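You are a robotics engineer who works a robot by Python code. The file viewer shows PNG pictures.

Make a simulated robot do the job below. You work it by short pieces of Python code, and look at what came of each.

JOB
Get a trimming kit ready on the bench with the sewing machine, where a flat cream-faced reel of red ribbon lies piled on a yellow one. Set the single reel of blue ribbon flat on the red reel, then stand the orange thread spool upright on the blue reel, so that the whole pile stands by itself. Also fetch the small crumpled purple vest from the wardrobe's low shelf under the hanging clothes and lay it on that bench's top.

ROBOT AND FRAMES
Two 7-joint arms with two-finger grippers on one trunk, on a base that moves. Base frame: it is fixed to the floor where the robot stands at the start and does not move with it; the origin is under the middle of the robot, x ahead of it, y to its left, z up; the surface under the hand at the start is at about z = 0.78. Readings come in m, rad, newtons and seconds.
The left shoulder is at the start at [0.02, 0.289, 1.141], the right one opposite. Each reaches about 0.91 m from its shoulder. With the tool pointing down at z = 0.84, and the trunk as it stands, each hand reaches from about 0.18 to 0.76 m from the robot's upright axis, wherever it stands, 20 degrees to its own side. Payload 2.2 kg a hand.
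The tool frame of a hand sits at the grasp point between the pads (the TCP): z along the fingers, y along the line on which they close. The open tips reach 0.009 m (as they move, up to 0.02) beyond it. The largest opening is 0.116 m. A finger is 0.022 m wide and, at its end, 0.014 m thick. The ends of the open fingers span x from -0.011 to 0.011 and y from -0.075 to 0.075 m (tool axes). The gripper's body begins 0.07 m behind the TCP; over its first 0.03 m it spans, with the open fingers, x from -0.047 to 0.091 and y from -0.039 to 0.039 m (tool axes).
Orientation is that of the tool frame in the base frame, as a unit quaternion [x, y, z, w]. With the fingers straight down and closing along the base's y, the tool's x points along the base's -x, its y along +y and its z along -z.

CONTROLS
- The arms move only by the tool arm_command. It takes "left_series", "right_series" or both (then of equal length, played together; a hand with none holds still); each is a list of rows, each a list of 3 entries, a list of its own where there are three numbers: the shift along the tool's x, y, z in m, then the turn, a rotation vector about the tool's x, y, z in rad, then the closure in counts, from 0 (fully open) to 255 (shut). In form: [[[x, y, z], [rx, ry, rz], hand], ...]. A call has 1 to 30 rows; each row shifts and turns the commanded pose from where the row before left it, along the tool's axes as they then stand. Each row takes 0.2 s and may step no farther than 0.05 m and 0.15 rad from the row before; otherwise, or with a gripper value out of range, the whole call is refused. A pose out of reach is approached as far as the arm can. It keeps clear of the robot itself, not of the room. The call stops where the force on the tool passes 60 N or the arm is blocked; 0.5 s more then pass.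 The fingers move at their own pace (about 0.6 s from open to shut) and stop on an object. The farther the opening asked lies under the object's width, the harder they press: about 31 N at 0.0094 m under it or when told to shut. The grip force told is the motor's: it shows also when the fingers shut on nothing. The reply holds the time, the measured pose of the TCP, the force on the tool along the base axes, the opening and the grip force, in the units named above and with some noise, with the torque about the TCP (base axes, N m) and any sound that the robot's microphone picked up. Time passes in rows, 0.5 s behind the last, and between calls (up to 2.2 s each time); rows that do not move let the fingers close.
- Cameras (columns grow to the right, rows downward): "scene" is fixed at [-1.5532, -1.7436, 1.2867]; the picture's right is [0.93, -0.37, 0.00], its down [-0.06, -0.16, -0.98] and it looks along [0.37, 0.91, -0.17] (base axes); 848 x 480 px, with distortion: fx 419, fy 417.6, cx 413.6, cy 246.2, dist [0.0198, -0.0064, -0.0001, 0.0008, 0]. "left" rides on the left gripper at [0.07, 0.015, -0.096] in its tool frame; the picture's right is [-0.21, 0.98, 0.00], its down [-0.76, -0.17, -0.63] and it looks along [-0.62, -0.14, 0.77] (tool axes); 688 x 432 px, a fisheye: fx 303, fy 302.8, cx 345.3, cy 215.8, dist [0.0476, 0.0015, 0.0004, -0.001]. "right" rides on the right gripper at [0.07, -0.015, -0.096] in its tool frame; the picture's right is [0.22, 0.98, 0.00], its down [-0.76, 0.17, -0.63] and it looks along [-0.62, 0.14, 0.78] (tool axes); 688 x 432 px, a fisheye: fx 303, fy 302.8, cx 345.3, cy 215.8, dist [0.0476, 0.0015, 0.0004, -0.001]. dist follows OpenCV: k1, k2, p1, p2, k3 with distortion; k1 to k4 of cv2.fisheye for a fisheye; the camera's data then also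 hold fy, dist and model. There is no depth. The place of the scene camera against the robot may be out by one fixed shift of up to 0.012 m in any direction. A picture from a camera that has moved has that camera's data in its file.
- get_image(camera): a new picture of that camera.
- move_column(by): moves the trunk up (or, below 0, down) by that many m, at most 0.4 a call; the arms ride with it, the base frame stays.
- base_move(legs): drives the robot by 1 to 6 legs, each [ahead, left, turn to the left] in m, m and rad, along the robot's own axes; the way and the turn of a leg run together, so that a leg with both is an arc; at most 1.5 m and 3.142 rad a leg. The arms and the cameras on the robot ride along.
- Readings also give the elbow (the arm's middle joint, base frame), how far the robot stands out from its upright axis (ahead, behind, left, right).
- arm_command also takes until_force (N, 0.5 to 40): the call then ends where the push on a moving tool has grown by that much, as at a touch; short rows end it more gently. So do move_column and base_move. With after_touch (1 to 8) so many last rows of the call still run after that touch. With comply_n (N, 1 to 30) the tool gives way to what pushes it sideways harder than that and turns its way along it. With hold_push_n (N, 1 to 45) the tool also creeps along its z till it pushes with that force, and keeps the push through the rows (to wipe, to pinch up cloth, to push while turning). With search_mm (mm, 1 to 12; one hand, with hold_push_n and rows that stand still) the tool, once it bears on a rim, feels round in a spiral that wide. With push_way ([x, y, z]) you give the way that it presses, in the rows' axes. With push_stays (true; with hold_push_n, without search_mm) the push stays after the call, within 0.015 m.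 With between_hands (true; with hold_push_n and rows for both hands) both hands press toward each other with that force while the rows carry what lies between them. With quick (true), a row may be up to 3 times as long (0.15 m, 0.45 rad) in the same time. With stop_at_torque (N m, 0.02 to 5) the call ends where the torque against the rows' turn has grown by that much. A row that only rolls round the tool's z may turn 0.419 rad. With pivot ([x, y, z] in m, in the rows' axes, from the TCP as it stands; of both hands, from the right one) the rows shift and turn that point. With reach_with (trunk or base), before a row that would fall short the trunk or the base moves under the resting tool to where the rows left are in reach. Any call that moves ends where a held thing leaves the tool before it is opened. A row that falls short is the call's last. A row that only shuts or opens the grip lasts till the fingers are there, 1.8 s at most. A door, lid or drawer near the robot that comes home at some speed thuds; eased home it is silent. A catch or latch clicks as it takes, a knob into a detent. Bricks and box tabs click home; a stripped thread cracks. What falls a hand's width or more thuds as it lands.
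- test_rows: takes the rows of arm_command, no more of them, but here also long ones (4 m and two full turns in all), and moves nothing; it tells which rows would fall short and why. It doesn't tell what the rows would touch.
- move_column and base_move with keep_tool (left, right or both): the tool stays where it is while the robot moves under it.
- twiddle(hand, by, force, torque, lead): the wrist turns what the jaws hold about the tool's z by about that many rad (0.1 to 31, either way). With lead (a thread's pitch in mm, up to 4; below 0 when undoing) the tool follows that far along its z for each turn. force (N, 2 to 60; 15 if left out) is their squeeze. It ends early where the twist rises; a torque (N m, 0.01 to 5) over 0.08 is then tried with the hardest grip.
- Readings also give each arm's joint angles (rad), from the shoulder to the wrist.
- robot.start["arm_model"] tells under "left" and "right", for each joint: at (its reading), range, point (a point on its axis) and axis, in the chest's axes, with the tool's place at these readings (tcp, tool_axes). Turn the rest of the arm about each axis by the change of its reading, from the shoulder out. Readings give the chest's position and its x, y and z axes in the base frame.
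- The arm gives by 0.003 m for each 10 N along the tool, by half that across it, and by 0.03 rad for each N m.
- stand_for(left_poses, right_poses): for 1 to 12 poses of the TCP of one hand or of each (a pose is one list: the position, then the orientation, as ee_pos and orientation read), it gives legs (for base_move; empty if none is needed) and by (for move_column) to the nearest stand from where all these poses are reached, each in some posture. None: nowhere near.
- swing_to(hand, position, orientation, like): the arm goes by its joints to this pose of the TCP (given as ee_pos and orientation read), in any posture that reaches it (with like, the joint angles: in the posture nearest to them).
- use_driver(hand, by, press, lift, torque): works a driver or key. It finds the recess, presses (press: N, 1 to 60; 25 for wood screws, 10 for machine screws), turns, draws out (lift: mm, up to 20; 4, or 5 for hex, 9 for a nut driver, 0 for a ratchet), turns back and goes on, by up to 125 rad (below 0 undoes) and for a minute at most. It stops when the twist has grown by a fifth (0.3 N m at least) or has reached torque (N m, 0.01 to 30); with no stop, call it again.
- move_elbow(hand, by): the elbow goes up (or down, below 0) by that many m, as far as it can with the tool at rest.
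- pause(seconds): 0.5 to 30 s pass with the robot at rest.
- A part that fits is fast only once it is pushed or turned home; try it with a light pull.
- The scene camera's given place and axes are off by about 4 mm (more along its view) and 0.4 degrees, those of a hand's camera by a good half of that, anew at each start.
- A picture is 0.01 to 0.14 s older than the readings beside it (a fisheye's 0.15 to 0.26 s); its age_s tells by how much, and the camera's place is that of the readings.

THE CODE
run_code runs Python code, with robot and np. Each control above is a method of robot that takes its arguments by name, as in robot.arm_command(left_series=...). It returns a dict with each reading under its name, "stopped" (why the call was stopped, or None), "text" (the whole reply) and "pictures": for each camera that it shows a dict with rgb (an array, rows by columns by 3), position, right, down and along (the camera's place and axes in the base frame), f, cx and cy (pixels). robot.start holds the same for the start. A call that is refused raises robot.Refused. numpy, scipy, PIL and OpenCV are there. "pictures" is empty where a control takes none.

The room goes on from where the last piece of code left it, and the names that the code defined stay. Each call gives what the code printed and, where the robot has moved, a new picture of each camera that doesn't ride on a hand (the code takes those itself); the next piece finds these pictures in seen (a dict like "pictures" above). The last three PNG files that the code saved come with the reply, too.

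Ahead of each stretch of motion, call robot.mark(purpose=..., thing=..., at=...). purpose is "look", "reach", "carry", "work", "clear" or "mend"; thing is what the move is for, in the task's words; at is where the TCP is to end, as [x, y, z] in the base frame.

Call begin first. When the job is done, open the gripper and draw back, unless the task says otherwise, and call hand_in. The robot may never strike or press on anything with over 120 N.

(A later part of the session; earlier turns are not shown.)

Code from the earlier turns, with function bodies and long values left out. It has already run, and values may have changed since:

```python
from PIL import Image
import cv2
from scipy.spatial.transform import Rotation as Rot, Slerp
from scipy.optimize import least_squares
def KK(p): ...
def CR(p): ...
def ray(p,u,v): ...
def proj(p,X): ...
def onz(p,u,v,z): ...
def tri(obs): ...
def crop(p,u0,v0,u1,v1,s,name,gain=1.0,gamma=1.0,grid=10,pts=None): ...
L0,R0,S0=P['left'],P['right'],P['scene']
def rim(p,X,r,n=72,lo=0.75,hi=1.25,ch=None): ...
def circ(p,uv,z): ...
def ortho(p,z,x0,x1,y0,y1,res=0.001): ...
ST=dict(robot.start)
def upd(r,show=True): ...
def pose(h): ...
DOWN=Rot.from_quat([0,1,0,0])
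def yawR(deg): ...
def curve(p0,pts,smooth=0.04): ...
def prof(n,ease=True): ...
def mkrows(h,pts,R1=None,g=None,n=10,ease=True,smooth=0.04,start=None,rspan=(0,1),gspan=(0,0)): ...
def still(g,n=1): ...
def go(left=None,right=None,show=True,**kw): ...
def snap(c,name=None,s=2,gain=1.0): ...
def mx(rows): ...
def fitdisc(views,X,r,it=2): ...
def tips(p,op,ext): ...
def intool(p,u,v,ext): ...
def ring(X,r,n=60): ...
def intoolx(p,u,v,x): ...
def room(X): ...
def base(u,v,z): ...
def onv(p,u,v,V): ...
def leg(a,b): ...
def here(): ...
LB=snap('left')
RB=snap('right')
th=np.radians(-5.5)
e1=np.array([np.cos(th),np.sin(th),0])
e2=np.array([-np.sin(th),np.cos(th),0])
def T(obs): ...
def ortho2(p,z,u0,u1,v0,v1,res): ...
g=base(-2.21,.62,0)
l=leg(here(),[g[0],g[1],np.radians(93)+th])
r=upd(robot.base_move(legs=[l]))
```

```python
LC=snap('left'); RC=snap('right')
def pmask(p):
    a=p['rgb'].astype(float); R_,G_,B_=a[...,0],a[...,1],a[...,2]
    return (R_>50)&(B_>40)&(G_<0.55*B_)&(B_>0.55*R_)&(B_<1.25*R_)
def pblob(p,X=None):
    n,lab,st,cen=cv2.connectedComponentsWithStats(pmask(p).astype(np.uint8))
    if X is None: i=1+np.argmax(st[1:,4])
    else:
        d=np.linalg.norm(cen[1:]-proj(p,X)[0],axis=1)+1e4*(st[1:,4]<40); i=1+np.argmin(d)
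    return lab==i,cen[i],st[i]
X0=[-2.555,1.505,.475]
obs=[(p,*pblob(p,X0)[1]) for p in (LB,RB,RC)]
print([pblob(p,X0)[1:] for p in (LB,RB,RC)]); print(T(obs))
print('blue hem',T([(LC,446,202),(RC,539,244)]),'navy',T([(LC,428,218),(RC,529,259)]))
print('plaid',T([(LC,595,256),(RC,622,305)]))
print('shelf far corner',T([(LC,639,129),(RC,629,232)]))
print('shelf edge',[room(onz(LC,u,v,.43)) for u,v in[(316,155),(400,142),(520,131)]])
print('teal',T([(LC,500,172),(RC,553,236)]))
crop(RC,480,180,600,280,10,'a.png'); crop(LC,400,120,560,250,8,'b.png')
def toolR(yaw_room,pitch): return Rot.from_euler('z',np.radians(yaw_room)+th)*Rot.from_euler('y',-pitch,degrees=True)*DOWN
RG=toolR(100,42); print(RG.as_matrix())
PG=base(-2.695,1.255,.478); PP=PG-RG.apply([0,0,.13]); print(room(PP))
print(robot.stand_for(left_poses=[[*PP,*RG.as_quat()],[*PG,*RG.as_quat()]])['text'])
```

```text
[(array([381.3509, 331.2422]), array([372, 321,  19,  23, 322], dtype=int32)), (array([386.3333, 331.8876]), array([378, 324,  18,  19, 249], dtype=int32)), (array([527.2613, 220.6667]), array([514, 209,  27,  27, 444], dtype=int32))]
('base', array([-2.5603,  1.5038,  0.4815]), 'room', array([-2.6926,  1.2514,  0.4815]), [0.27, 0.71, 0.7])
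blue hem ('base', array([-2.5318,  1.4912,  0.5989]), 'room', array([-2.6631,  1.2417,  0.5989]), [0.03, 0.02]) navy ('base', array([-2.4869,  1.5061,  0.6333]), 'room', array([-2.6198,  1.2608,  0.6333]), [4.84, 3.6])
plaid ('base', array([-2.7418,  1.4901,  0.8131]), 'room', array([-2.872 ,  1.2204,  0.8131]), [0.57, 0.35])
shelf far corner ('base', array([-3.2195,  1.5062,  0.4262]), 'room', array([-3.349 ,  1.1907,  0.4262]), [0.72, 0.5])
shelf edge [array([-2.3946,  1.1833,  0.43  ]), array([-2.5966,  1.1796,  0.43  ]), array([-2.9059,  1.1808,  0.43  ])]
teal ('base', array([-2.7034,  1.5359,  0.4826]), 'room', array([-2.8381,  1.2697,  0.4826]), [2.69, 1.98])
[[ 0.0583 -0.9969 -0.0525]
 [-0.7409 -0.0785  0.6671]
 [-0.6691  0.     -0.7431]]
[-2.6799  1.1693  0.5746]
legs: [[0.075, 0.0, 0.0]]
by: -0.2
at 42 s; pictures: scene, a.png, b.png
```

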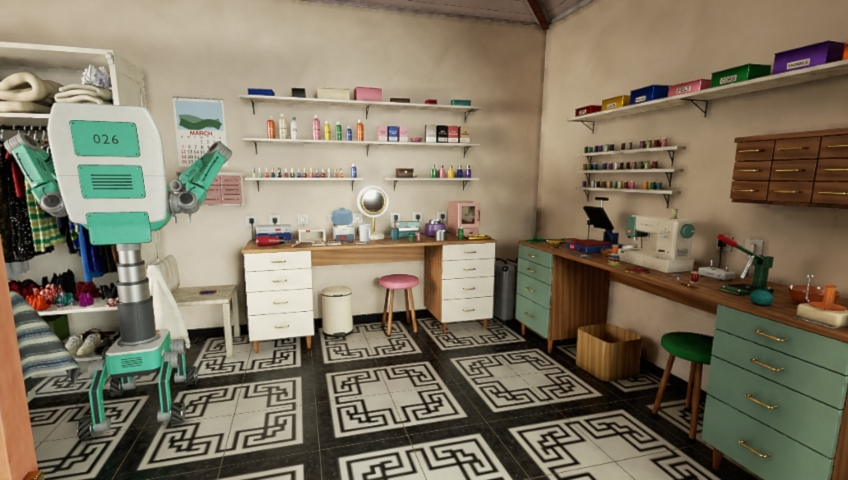

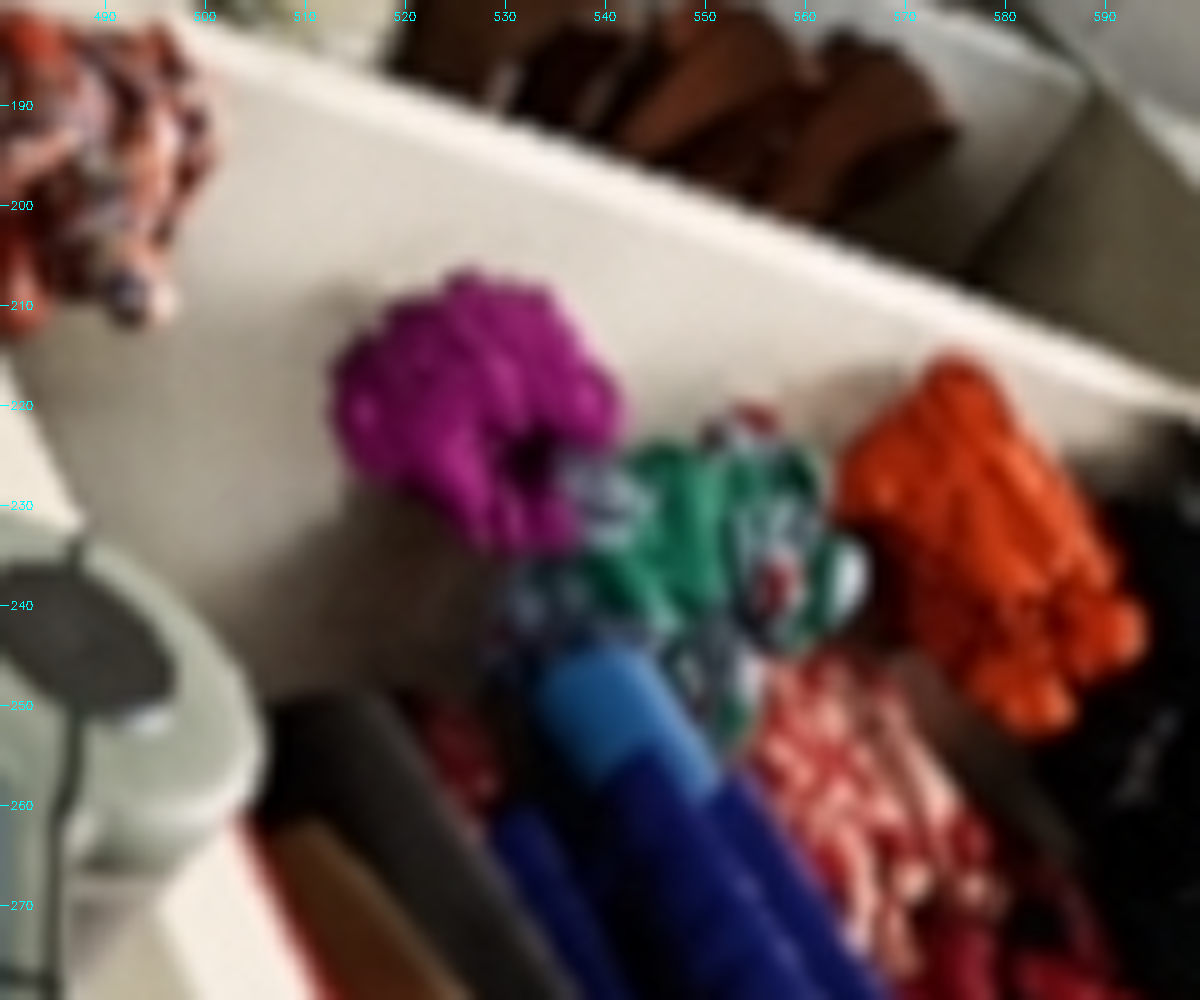

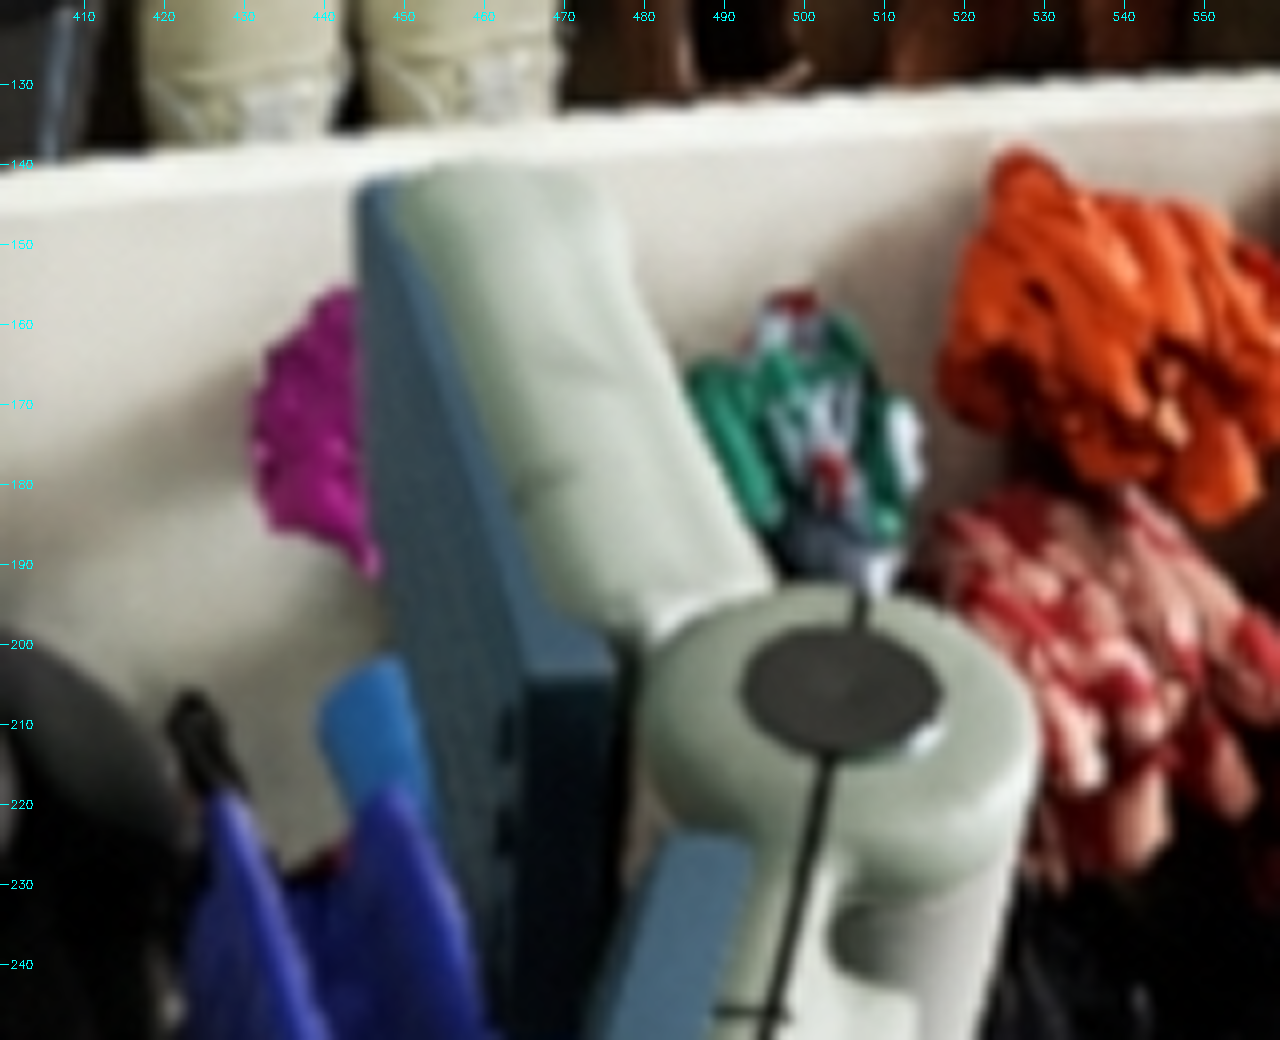

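```python
robot.mark(purpose='reach',thing='purple vest',at=base(-2.695,1.255,.478).tolist())
r=upd(robot.move_column(by=-.25))
LD=snap('left','a.png'); RD=snap('right','b.png')
RG=toolR(102,50); PG=base(-2.695,1.255,.478); PP=PG-RG.apply([0,0,.12]); print(room(PP),room(pose('left')[0]))
lr=mkrows('left',[PP-RG.apply([0,0,.06]),PP],RG,0,n=12,smooth=.06); print(mx(lr))
ex=mkrows('left',[PG],RG,0,n=6,start=(PP,RG))
print(robot.test_rows(left_series=lr+ex)['text'])
```

```text
t: 45.5
left_ee_pos: [-2.4041, 1.1675, 0.7321]
left_orientation: [-0.693, 0.721, -0.001, -0.001]
left_force: [-0.4, 0.4, -0.9]
left_ft_torque: [0.02, 0.0, -0.02]
left_opening: 0.0824
left_grasp_force: 0.0
left_joint angles: [2.758, 0.494, 0.316, 2.402, -0.944, -0.723, 0.946]
left_elbow: [-2.5845, 1.0152, 1.1845]
right_ee_pos: [-1.9252, 1.1377, 0.7703]
right_orientation: [-0.693, 0.721, 0.001, -0.002]
right_force: [0.1, 0.1, 1.3]
right_ft_torque: [-0.01, 0.02, 0.01]
right_opening: 0.0596
right_grasp_force: 0.0
right_joint angles: [2.669, 0.515, 0.672, 2.374, -0.918, -0.902, 1.185]
right_elbow: [-1.6836, 0.9977, 1.1746]
trunk travel left (down, up): [-0.034, 0.456]
robot x, y, heading: [-2.1391, 0.8238, 1.532]
stands out: [0.388, 0.293, 0.528, 0.53]
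chest position: [-2.1406, 0.8286, 0.89]
chest axes: [[0.0403, 0.9992, -0.0029], [-0.9992, 0.0403, -0.0003], [-0.0001, 0.0029, 1.0]]
[-2.6759  1.1651  0.5551] [-2.5049  0.9317  0.7321]
(np.float64(0.03637183269477219), np.float64(0.09423376078030324))
every row is in reach
at 45 s; pictures: scene, a.png, b.png
```

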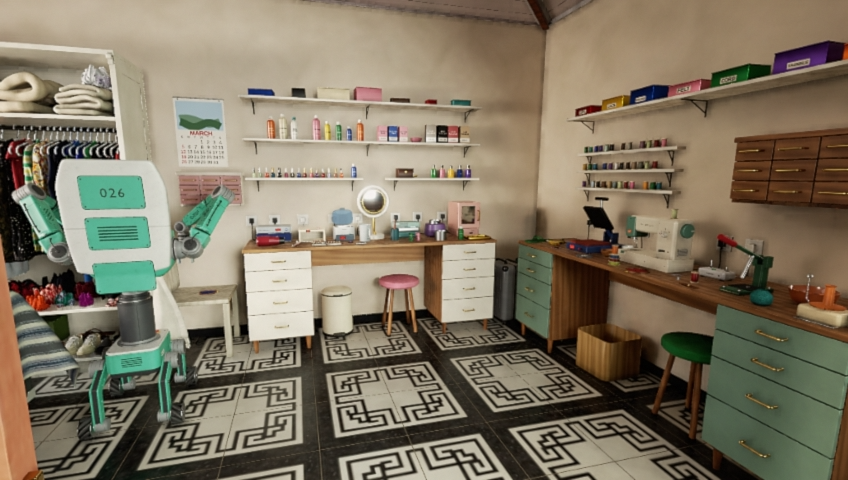

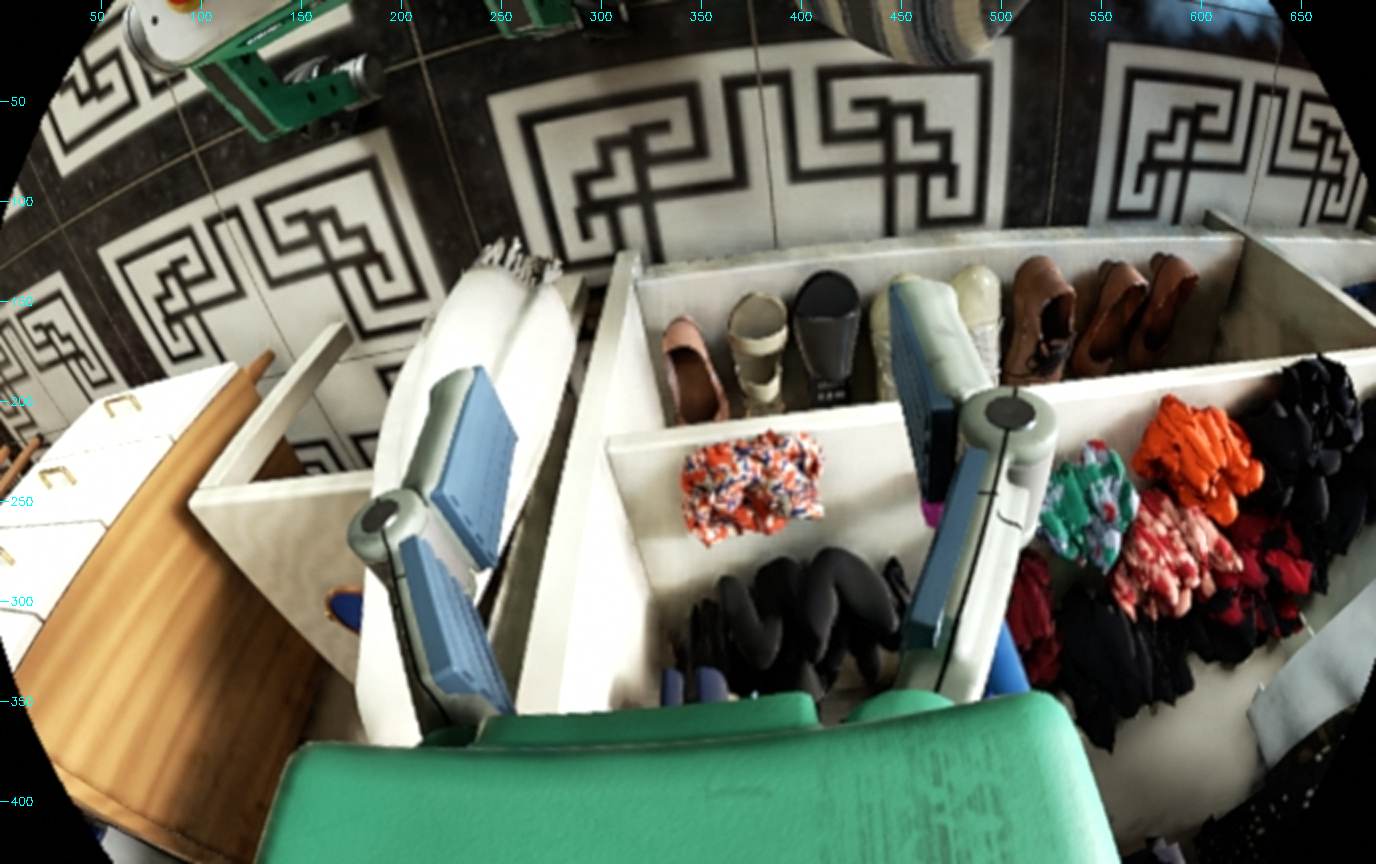

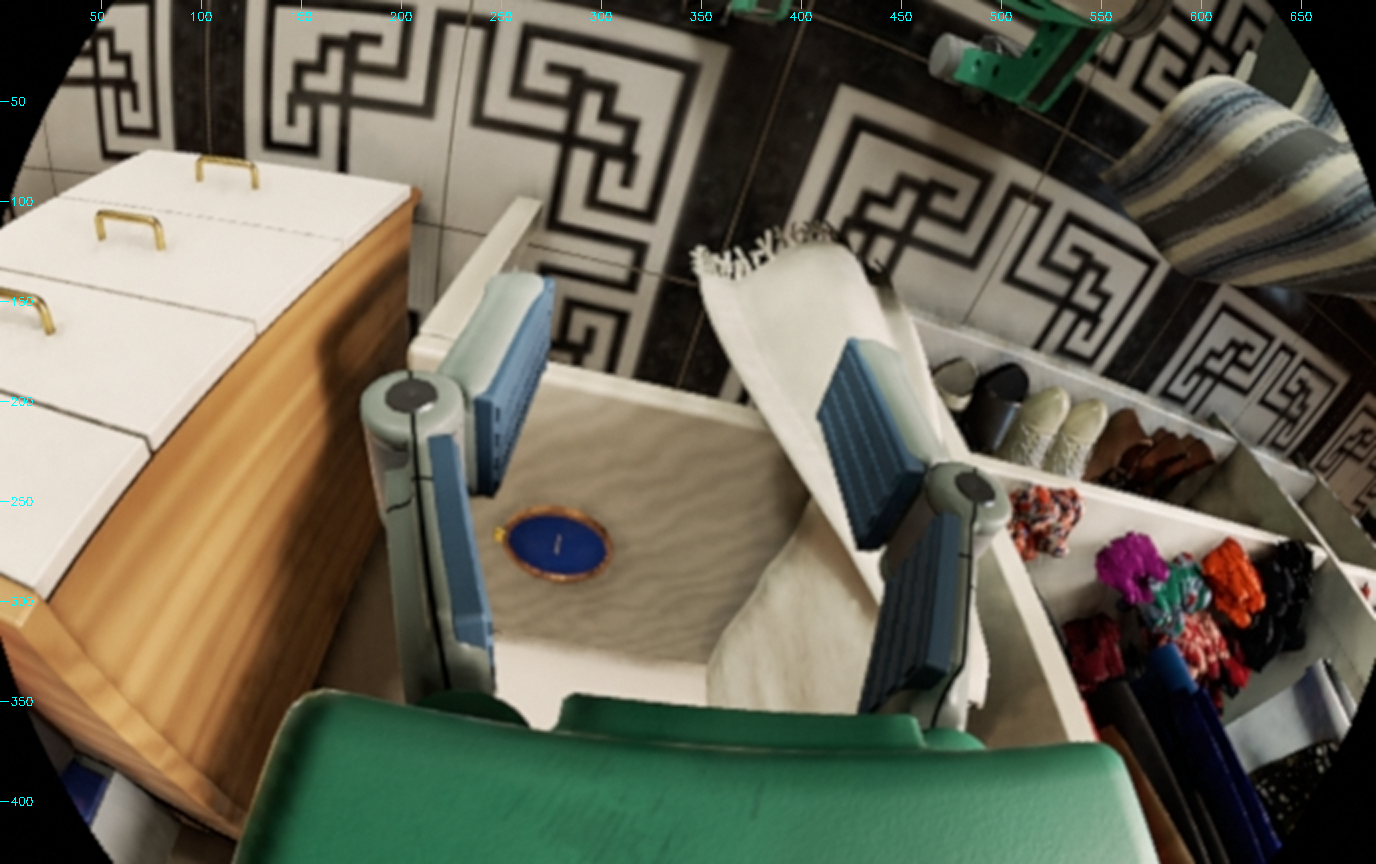

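```python
robot.mark(purpose='reach',thing='purple vest',at=PG.tolist())
r=go(lr)
LE=snap('left','a.png'); RE=snap('right'); crop(RE,480,180,688,400,5,'b.png')
```

```text
t: 48.8
left_ee_pos: [-2.555, 1.4158, 0.5534]
left_orientation: [0.677, -0.604, -0.313, -0.281]
left_force: [-0.4, -0.2, 0.1]
left_ft_torque: [-0.02, -0.02, 0.02]
left_opening: 0.1142
left_grasp_force: 0.1
left_joint angles: [1.372, 1.154, 1.236, 1.897, -2.855, -0.836, 1.588]
left_elbow: [-2.7413, 1.0386, 0.8472]
right_ee_pos: [-1.9257, 1.138, 0.7699]
right_orientation: [-0.693, 0.721, 0.001, -0.002]
right_force: [0.1, 0.2, 0.6]
right_ft_torque: [0.01, -0.06, -0.01]
right_opening: 0.0596
right_grasp_force: 0.0
right_joint angles: [2.669, 0.518, 0.674, 2.374, -0.92, -0.904, 1.185]
right_elbow: [-1.6795, 0.9993, 1.1706]
left joints allow a turn about the tool's z of: [4.538, -2.094]
trunk travel left (down, up): [-0.034, 0.456]
robot x, y, heading: [-2.1391, 0.8238, 1.532]
stands out: [0.598, 0.293, 0.687, 0.53]
chest position: [-2.1418, 0.8287, 0.8912]
chest axes: [[0.0401, 0.9992, -0.0032], [-0.9992, 0.0401, -0.0016], [-0.0014, 0.0032, 1.0]]
at 49 s; pictures: scene, a.png, b.png
```

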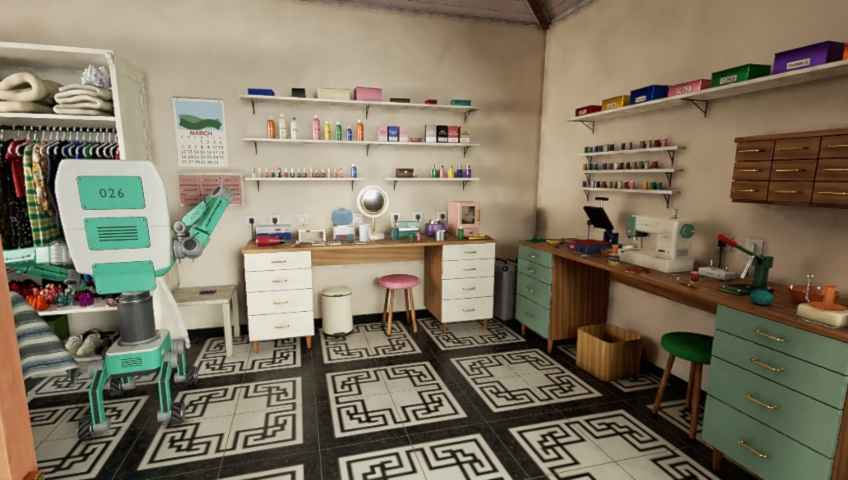

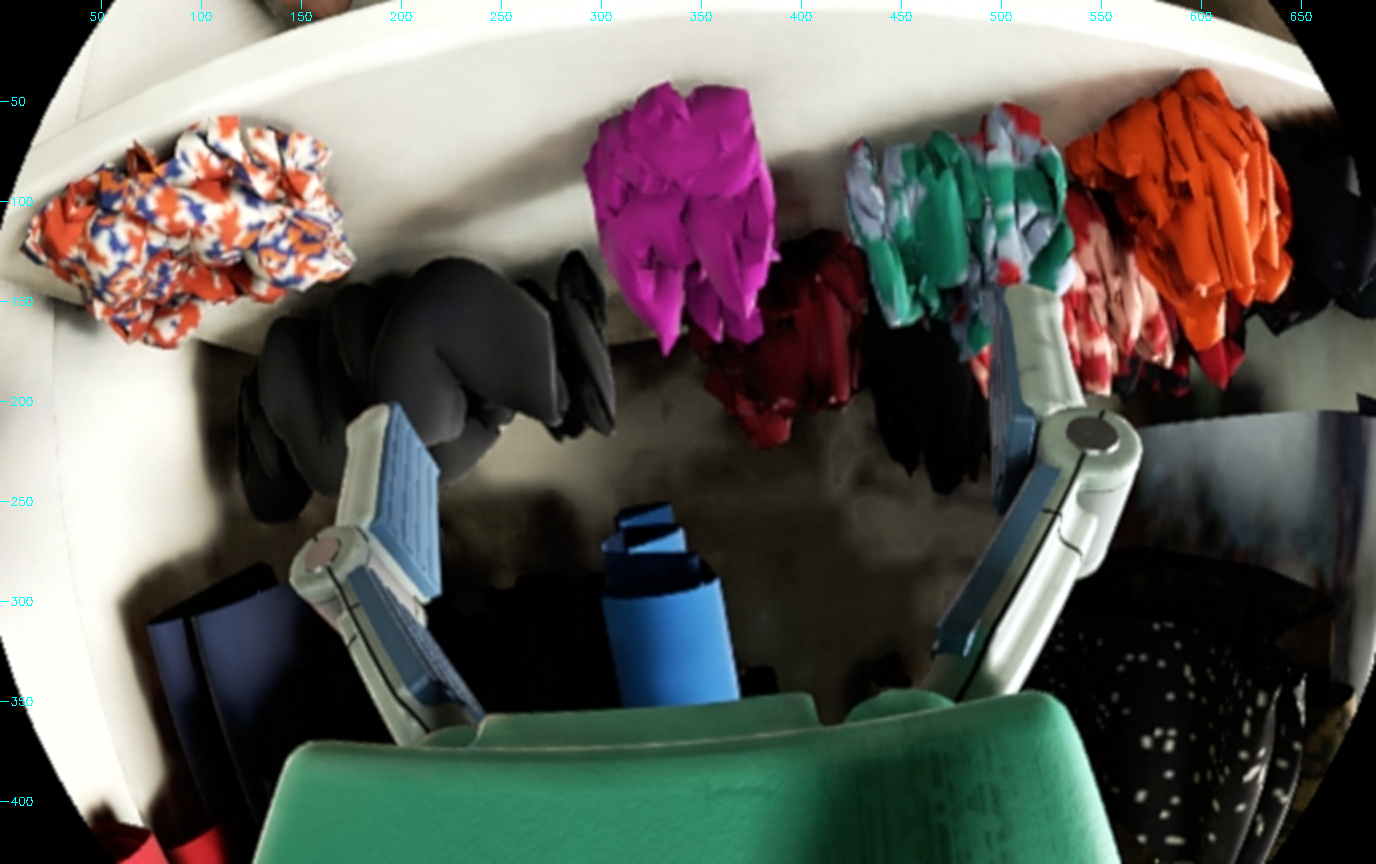

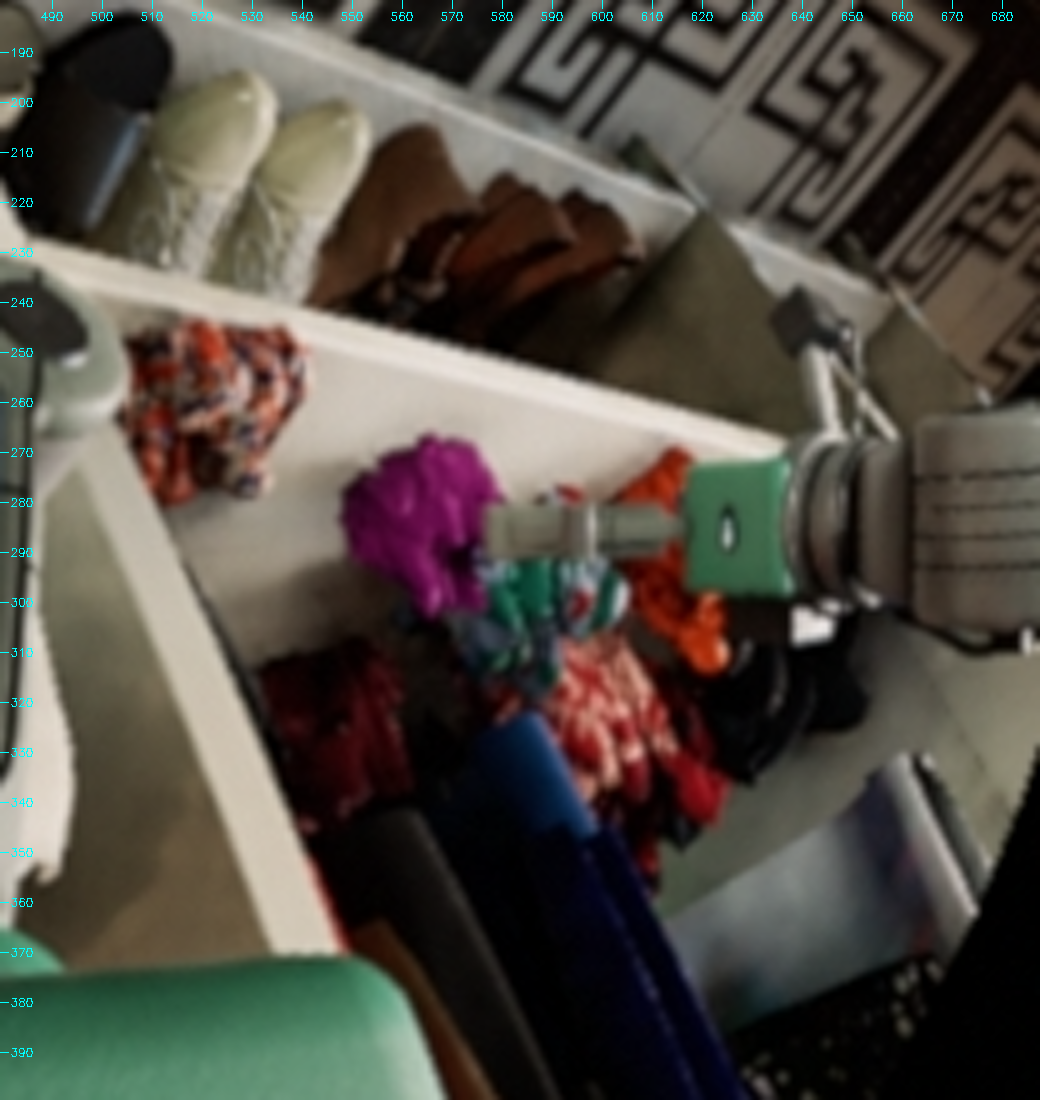

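```python
AM=robot.start['arm_model']
def fk(h,q):
    m=AM[h]; Rr=np.eye(3); tt=np.zeros(3); pts=[]
    for i in range(7):
        p=np.array(m['point'][i]); a=np.array(m['axis'][i]); a=a/np.linalg.norm(a); pts.append(Rr@p+tt)
        Ri=Rot.from_rotvec(a*(q[i]-m['at'][i])).as_matrix(); tt=tt+Rr@(p-Ri@p); Rr=Rr@Ri
    C=np.array(ST['chest axes']).T; c=np.array(ST['chest position'])
    return C@(Rr@np.array(m['tcp'])+tt)+c, Rot.from_matrix(C@Rr@np.array(m['tool_axes']).T), np.array(pts)@C.T+c
q0=np.array(ST['left_joint angles']); f=fk('left',q0); print(f[0],f[1].as_quat(),f[2][3])
def ik(h,P_,R_,q0,fix=None):
    rg=np.array(AM[h]['range'])
    def res(q):
        p,R,_=fk(h,q); o=np.r_[(p-P_)*10,(R*R_.inv()).as_rotvec()*3,(q-q0)*.02]
        return o if fix is None else np.r_[o,q[fix[0]]-fix[1]]
    s=least_squares(res,np.clip(q0,rg[:,0]+1e-3,rg[:,1]-1e-3),bounds=(rg[:,0],rg[:,1])); return s.x,np.linalg.norm(s.fun[:6])
for yaw,pit in [(102,50),(102,45),(102,42),(110,45),(95,45)]:
    q,e=ik('left',PG,toolR(yaw,pit),q0); print(yaw,pit,q,round(e,4),'elbow',room(fk('left',q)[2][3]),'wrist',room(fk('left',q)[2][5]))
# silhouette carving
LE=snap('left')
us=np.arange(-2.78,-2.6,.003); vs=np.arange(1.18,1.36,.003); zs=np.arange(.42,.56,.003)
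U,V,Z=np.meshgrid(us,vs,zs,indexing='ij'); W=np.outer(U.ravel(),e1)+np.outer(V.ravel(),e2)+np.outer(Z.ravel(),[0,0,1])
ok=np.ones(len(W),bool)
for p,dl in [(LE,1),(RD,1),(RC,2),(LB,2),(RB,2)]:
    m=pblob(p,X0)[0].astype(np.uint8); m=cv2.morphologyEx(m,cv2.MORPH_CLOSE,np.ones((9,9),np.uint8)); m=cv2.dilate(m,np.ones((2*dl+1,2*dl+1),np.uint8))
    from scipy.ndimage import binary_fill_holes
    m=binary_fill_holes(m)
    uv=np.round(proj(p,W)).astype(int); uv[:,0]=uv[:,0].clip(0,687); uv[:,1]=uv[:,1].clip(0,431); ok&=m[uv[:,1],uv[:,0]]>0
Wv=W[ok]; Rm=np.array([room(w) for w in Wv]); print(Rm.min(0),Rm.max(0),Rm.mean(0))
t,R=pose('left'); Tl=R.inv().apply(Wv-t); print('tool',Tl.min(0),Tl.max(0),Tl.mean(0))
for z in np.arange(.43,.54,.015):
    s=abs(Wv[:,2]-z)<.005
    if s.any(): print(round(z,3),'y',Tl[s,1].min().round(3),Tl[s,1].max().round(3),'v',Rm[s,1].min().round(3),Rm[s,1].max().round(3))
print('hem',T([(LE,333,298),(RD,583,323),(LC,446,202)]))
print('teal edge',T([(LE,424,88),(RC,538,228)]),T([(LE,447,163),(LD,531,282)]))
print('vest foot',room(onz(LE,333,41,.43)),room(onz(LE,360,42,.43)),'edge',room(onz(LE,345,6,.43)))
```

```text
[-2.5547  1.4134  0.5585] [ 0.677  -0.6029 -0.3149 -0.2812] [-2.7425  1.0378  0.8474]
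102 50 [ 1.2425  0.8782  1.2612  1.3841 -2.8623 -0.5907  1.6164] 0.0002 elbow [-2.7735  0.8431  0.8006] wrist [-2.6619  1.0994  0.6114]
102 45 [ 1.309   0.8604  1.1978  1.3617 -2.6488 -0.5731  1.4754] 0.0002 elbow [-2.7699  0.8524  0.8138] wrist [-2.6644  1.1113  0.6248]
102 42 [ 1.3364  0.849   1.1772  1.3431 -2.5143 -0.5707  1.3731] 0.0003 elbow [-2.7673  0.8571  0.8194] wrist [-2.6661  1.119   0.6322]
110 45 [ 1.2807  0.833   1.249   1.364  -2.6601 -0.715   1.5668] 0.0002 elbow [-2.7626  0.8579  0.8062] wrist [-2.6448  1.117   0.6248]
95 45 [ 1.3523  0.8714  1.121   1.3461 -2.6228 -0.4367  1.4003] 0.0003 elbow [-2.7733  0.8514  0.8232] wrist [-2.6822  1.1087  0.6247]
[-2.75   1.192  0.42 ] [-2.663  1.33   0.537] [-2.7015  1.2568  0.4732]
tool [-0.0491 -0.0391  0.0382] [0.0452 0.0392 0.2196] [-0.0002  0.0031  0.1243]
0.43 y -0.012 0.035 v 1.246 1.324
0.445 y -0.032 0.039 v 1.222 1.318
0.46 y -0.038 0.039 v 1.21 1.318
0.475 y -0.037 0.035 v 1.201 1.306
0.49 y -0.036 0.033 v 1.195 1.303
0.505 y -0.03 0.03 v 1.195 1.294
0.52 y -0.023 0.022 v 1.192 1.279
0.535 y -0.016 0.013 v 1.198 1.255
hem ('base', array([-2.5333,  1.4876,  0.6074]), 'room', array([-2.6642,  1.238 ,  0.6074]), [6.86, 0.88, 1.99])
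teal edge ('base', array([-2.6368,  1.5329,  0.4643]), 'room', array([-2.7716,  1.2731,  0.4643]), [3.0, 0.76]) ('base', array([-2.6552,  1.5795,  0.5214]), 'room', array([-2.7944,  1.3177,  0.5214]), [1.88, 0.96])
vest foot [-2.697   1.2425  0.43  ] [-2.7179  1.2473  0.43  ] edge [-2.7032  1.2036  0.43  ]
at 49 s; pictures: none, as the robot has not moved
```

```python
RG=toolR(102,47); PG=base(-2.702,1.257,.481)
robot.mark(purpose='reach',thing='purple vest',at=PG.tolist())
lr=mkrows('left',[PG],RG,50,n=10)
r=go(lr)
LF=snap('left','a.png'); RF=snap('right'); crop(RF,480,180,688,400,5,'b.png')
```

```text
t: 51.3
left_ee_pos: [-2.5662, 1.5105, 0.4813]
left_orientation: [0.683, -0.611, -0.3, -0.265]
left_force: [0.4, 0.3, 0.6]
left_ft_torque: [0.01, 0.03, 0.0]
left_opening: 0.0911
left_grasp_force: 0.0
left_joint angles: [1.311, 0.88, 1.199, 1.386, -2.733, -0.578, 1.538]
left_elbow: [-2.6828, 1.11, 0.8155]
right_ee_pos: [-1.9258, 1.1373, 0.7697]
right_orientation: [-0.693, 0.721, 0.001, -0.002]
right_force: [-0.1, 0.2, 0.3]
right_ft_torque: [0.01, 0.0, 0.03]
right_opening: 0.0596
right_grasp_force: 0.1
right_joint angles: [2.669, 0.517, 0.674, 2.375, -0.92, -0.904, 1.187]
right_elbow: [-1.682, 0.9952, 1.1708]
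left joints allow a turn about the tool's z of: [5.061, -2.269]
trunk travel left (down, up): [-0.034, 0.456]
robot x, y, heading: [-2.1391, 0.8238, 1.532]
stands out: [0.695, 0.293, 0.628, 0.53]
chest position: [-2.1415, 0.8291, 0.8911]
chest axes: [[0.0403, 0.9992, -0.0037], [-0.9992, 0.0403, -0.0013], [-0.0011, 0.0037, 1.0]]
at 51 s; pictures: scene, a.png, b.png
```

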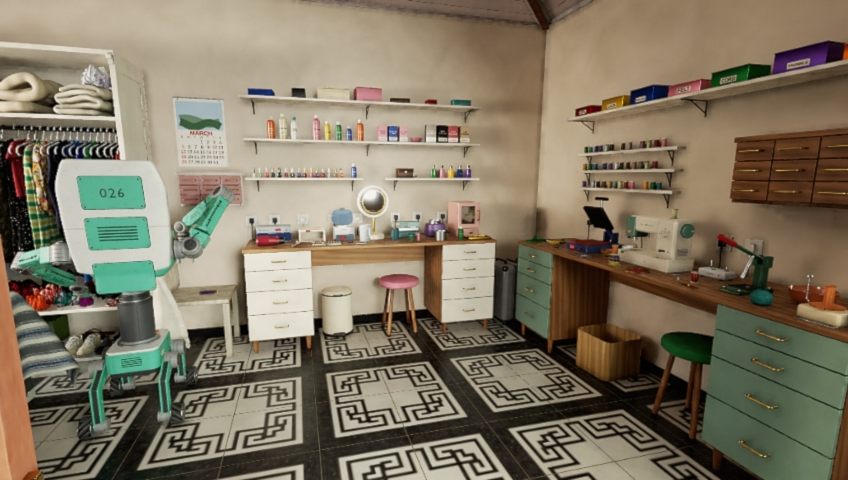

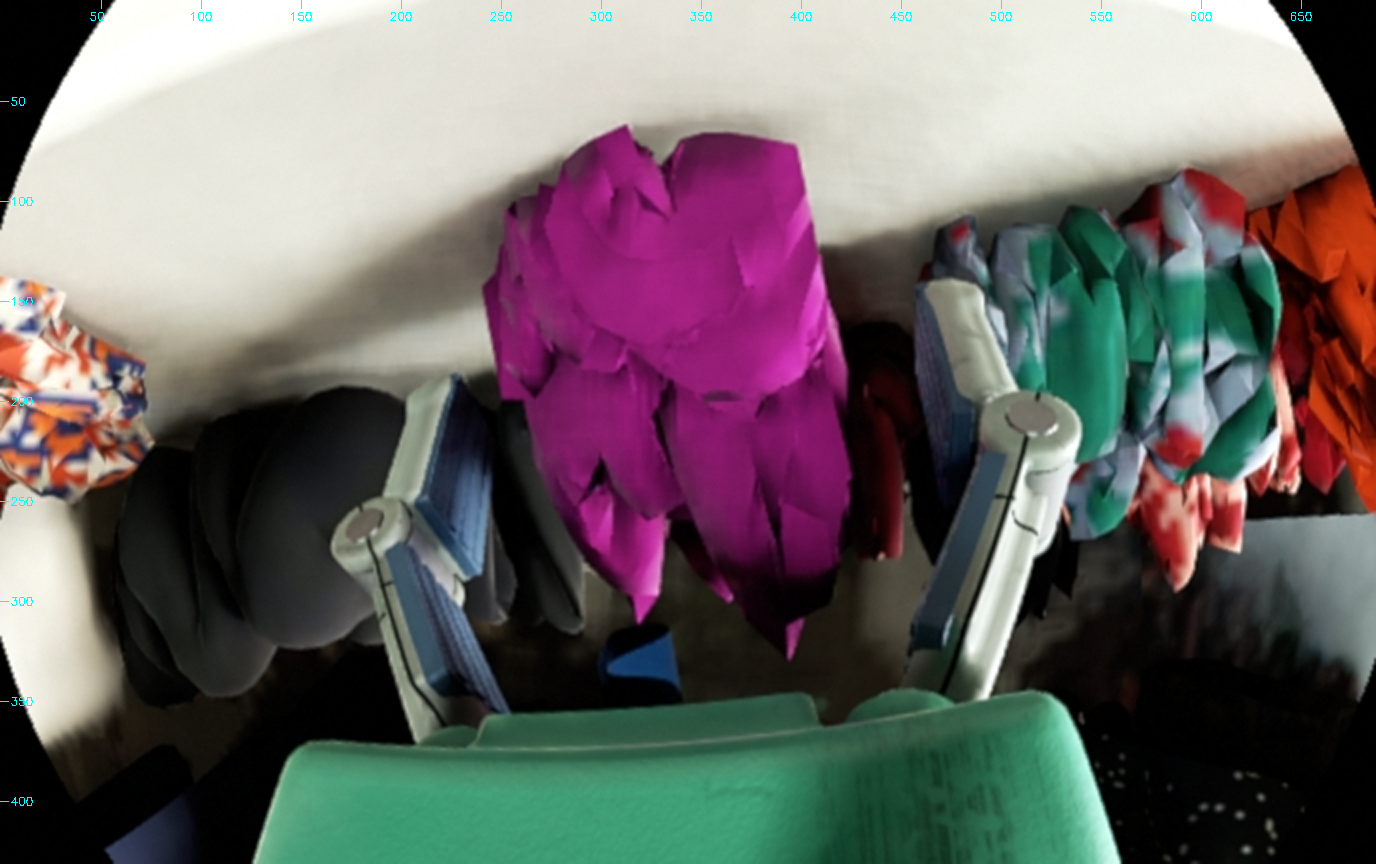

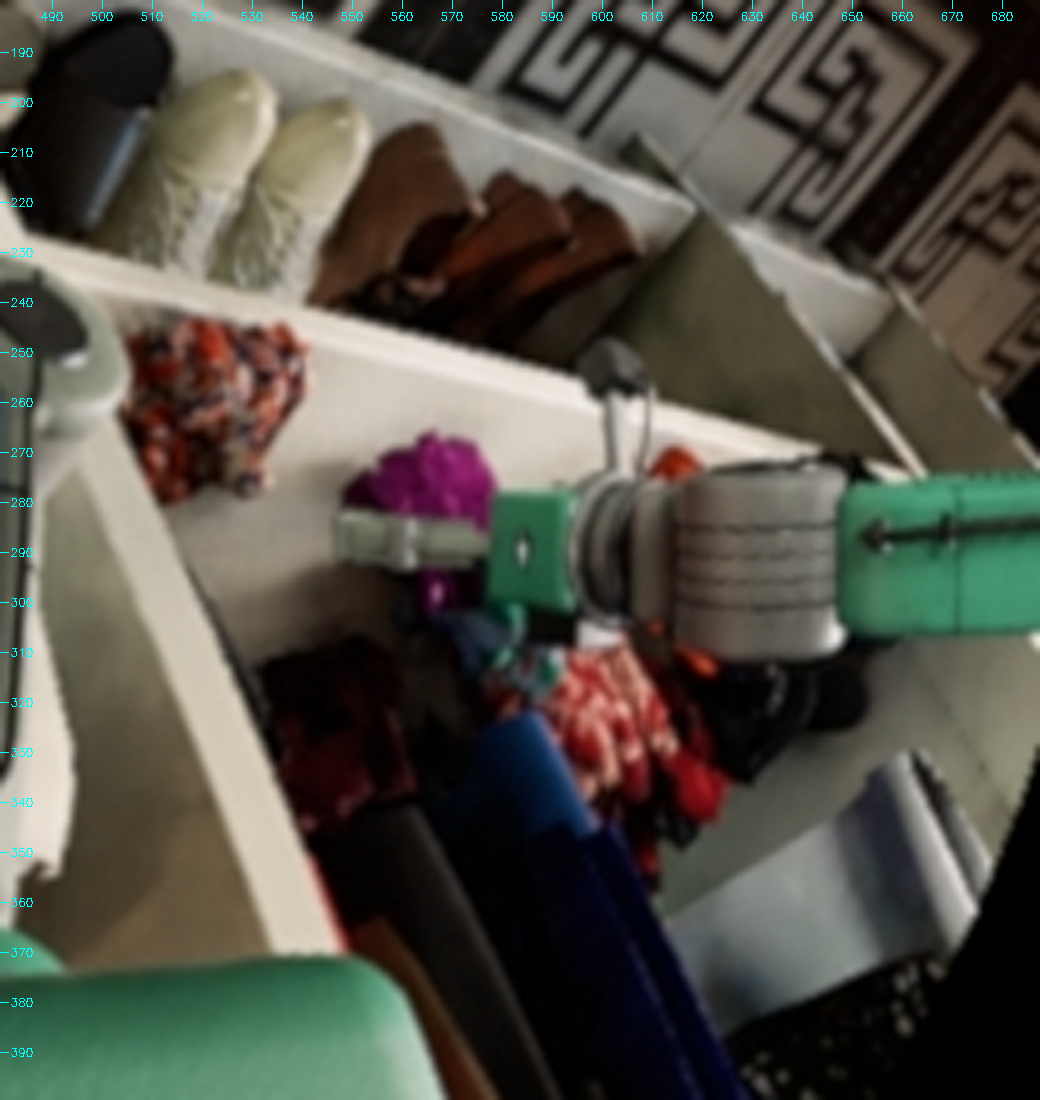

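```python
print('feet',T([(LE,333,41),(LF,312.5,62)]),T([(LE,373,44),(LF,398,72)]),'tip',T([(LE,333,177),(LF,320,311)]))
r=go(still(255,1))
LG=snap('left','a.png'); RG_=snap('right'); crop(RG_,480,180,688,400,5,'b.png')
```

```text
feet ('base', array([-2.5646,  1.4751,  0.4429]), 'room', array([-2.6942,  1.2225,  0.4429]), [0.9, 1.94]) ('base', array([-2.5911,  1.4805,  0.4472]), 'room', array([-2.7211,  1.2253,  0.4472]), [0.14, 0.28]) tip ('base', array([-2.5482,  1.5246,  0.527 ]), 'room', array([-2.6826,  1.2733,  0.527 ]), [0.36, 0.62])
t: 53.1
left_ee_pos: [-2.5662, 1.5104, 0.4815]
left_orientation: [0.684, -0.611, -0.299, -0.265]
left_force: [0.4, 0.1, -0.1]
left_mean force: [0.07, -0.14, 0.32]
left_ft_torque: [-0.01, -0.02, 0.01]
left_opening: 0.0309
left_grasp_force: 23.2
left_joint angles: [1.312, 0.881, 1.199, 1.388, -2.733, -0.578, 1.539]
left_elbow: [-2.6828, 1.11, 0.8155]
right_ee_pos: [-1.9258, 1.1373, 0.7697]
right_orientation: [-0.693, 0.721, 0.001, -0.002]
right_force: [0.5, 0.3, -0.2]
right_mean force: [-0.07, -0.06, 0.11]
right_ft_torque: [-0.01, 0.0, -0.02]
right_opening: 0.0596
right_grasp_force: 0.0
right_joint angles: [2.669, 0.517, 0.674, 2.375, -0.92, -0.904, 1.187]
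right_elbow: [-1.682, 0.9952, 1.1708]
left joints allow a turn about the tool's z of: [5.061, -2.269]
trunk travel left (down, up): [-0.034, 0.456]
robot x, y, heading: [-2.1391, 0.8238, 1.532]
stands out: [0.695, 0.293, 0.628, 0.53]
chest position: [-2.1415, 0.8291, 0.8911]
chest axes: [[0.0404, 0.9992, -0.0037], [-0.9992, 0.0404, -0.0013], [-0.0011, 0.0038, 1.0]]
at 53 s; pictures: scene, a.png, b.png
```

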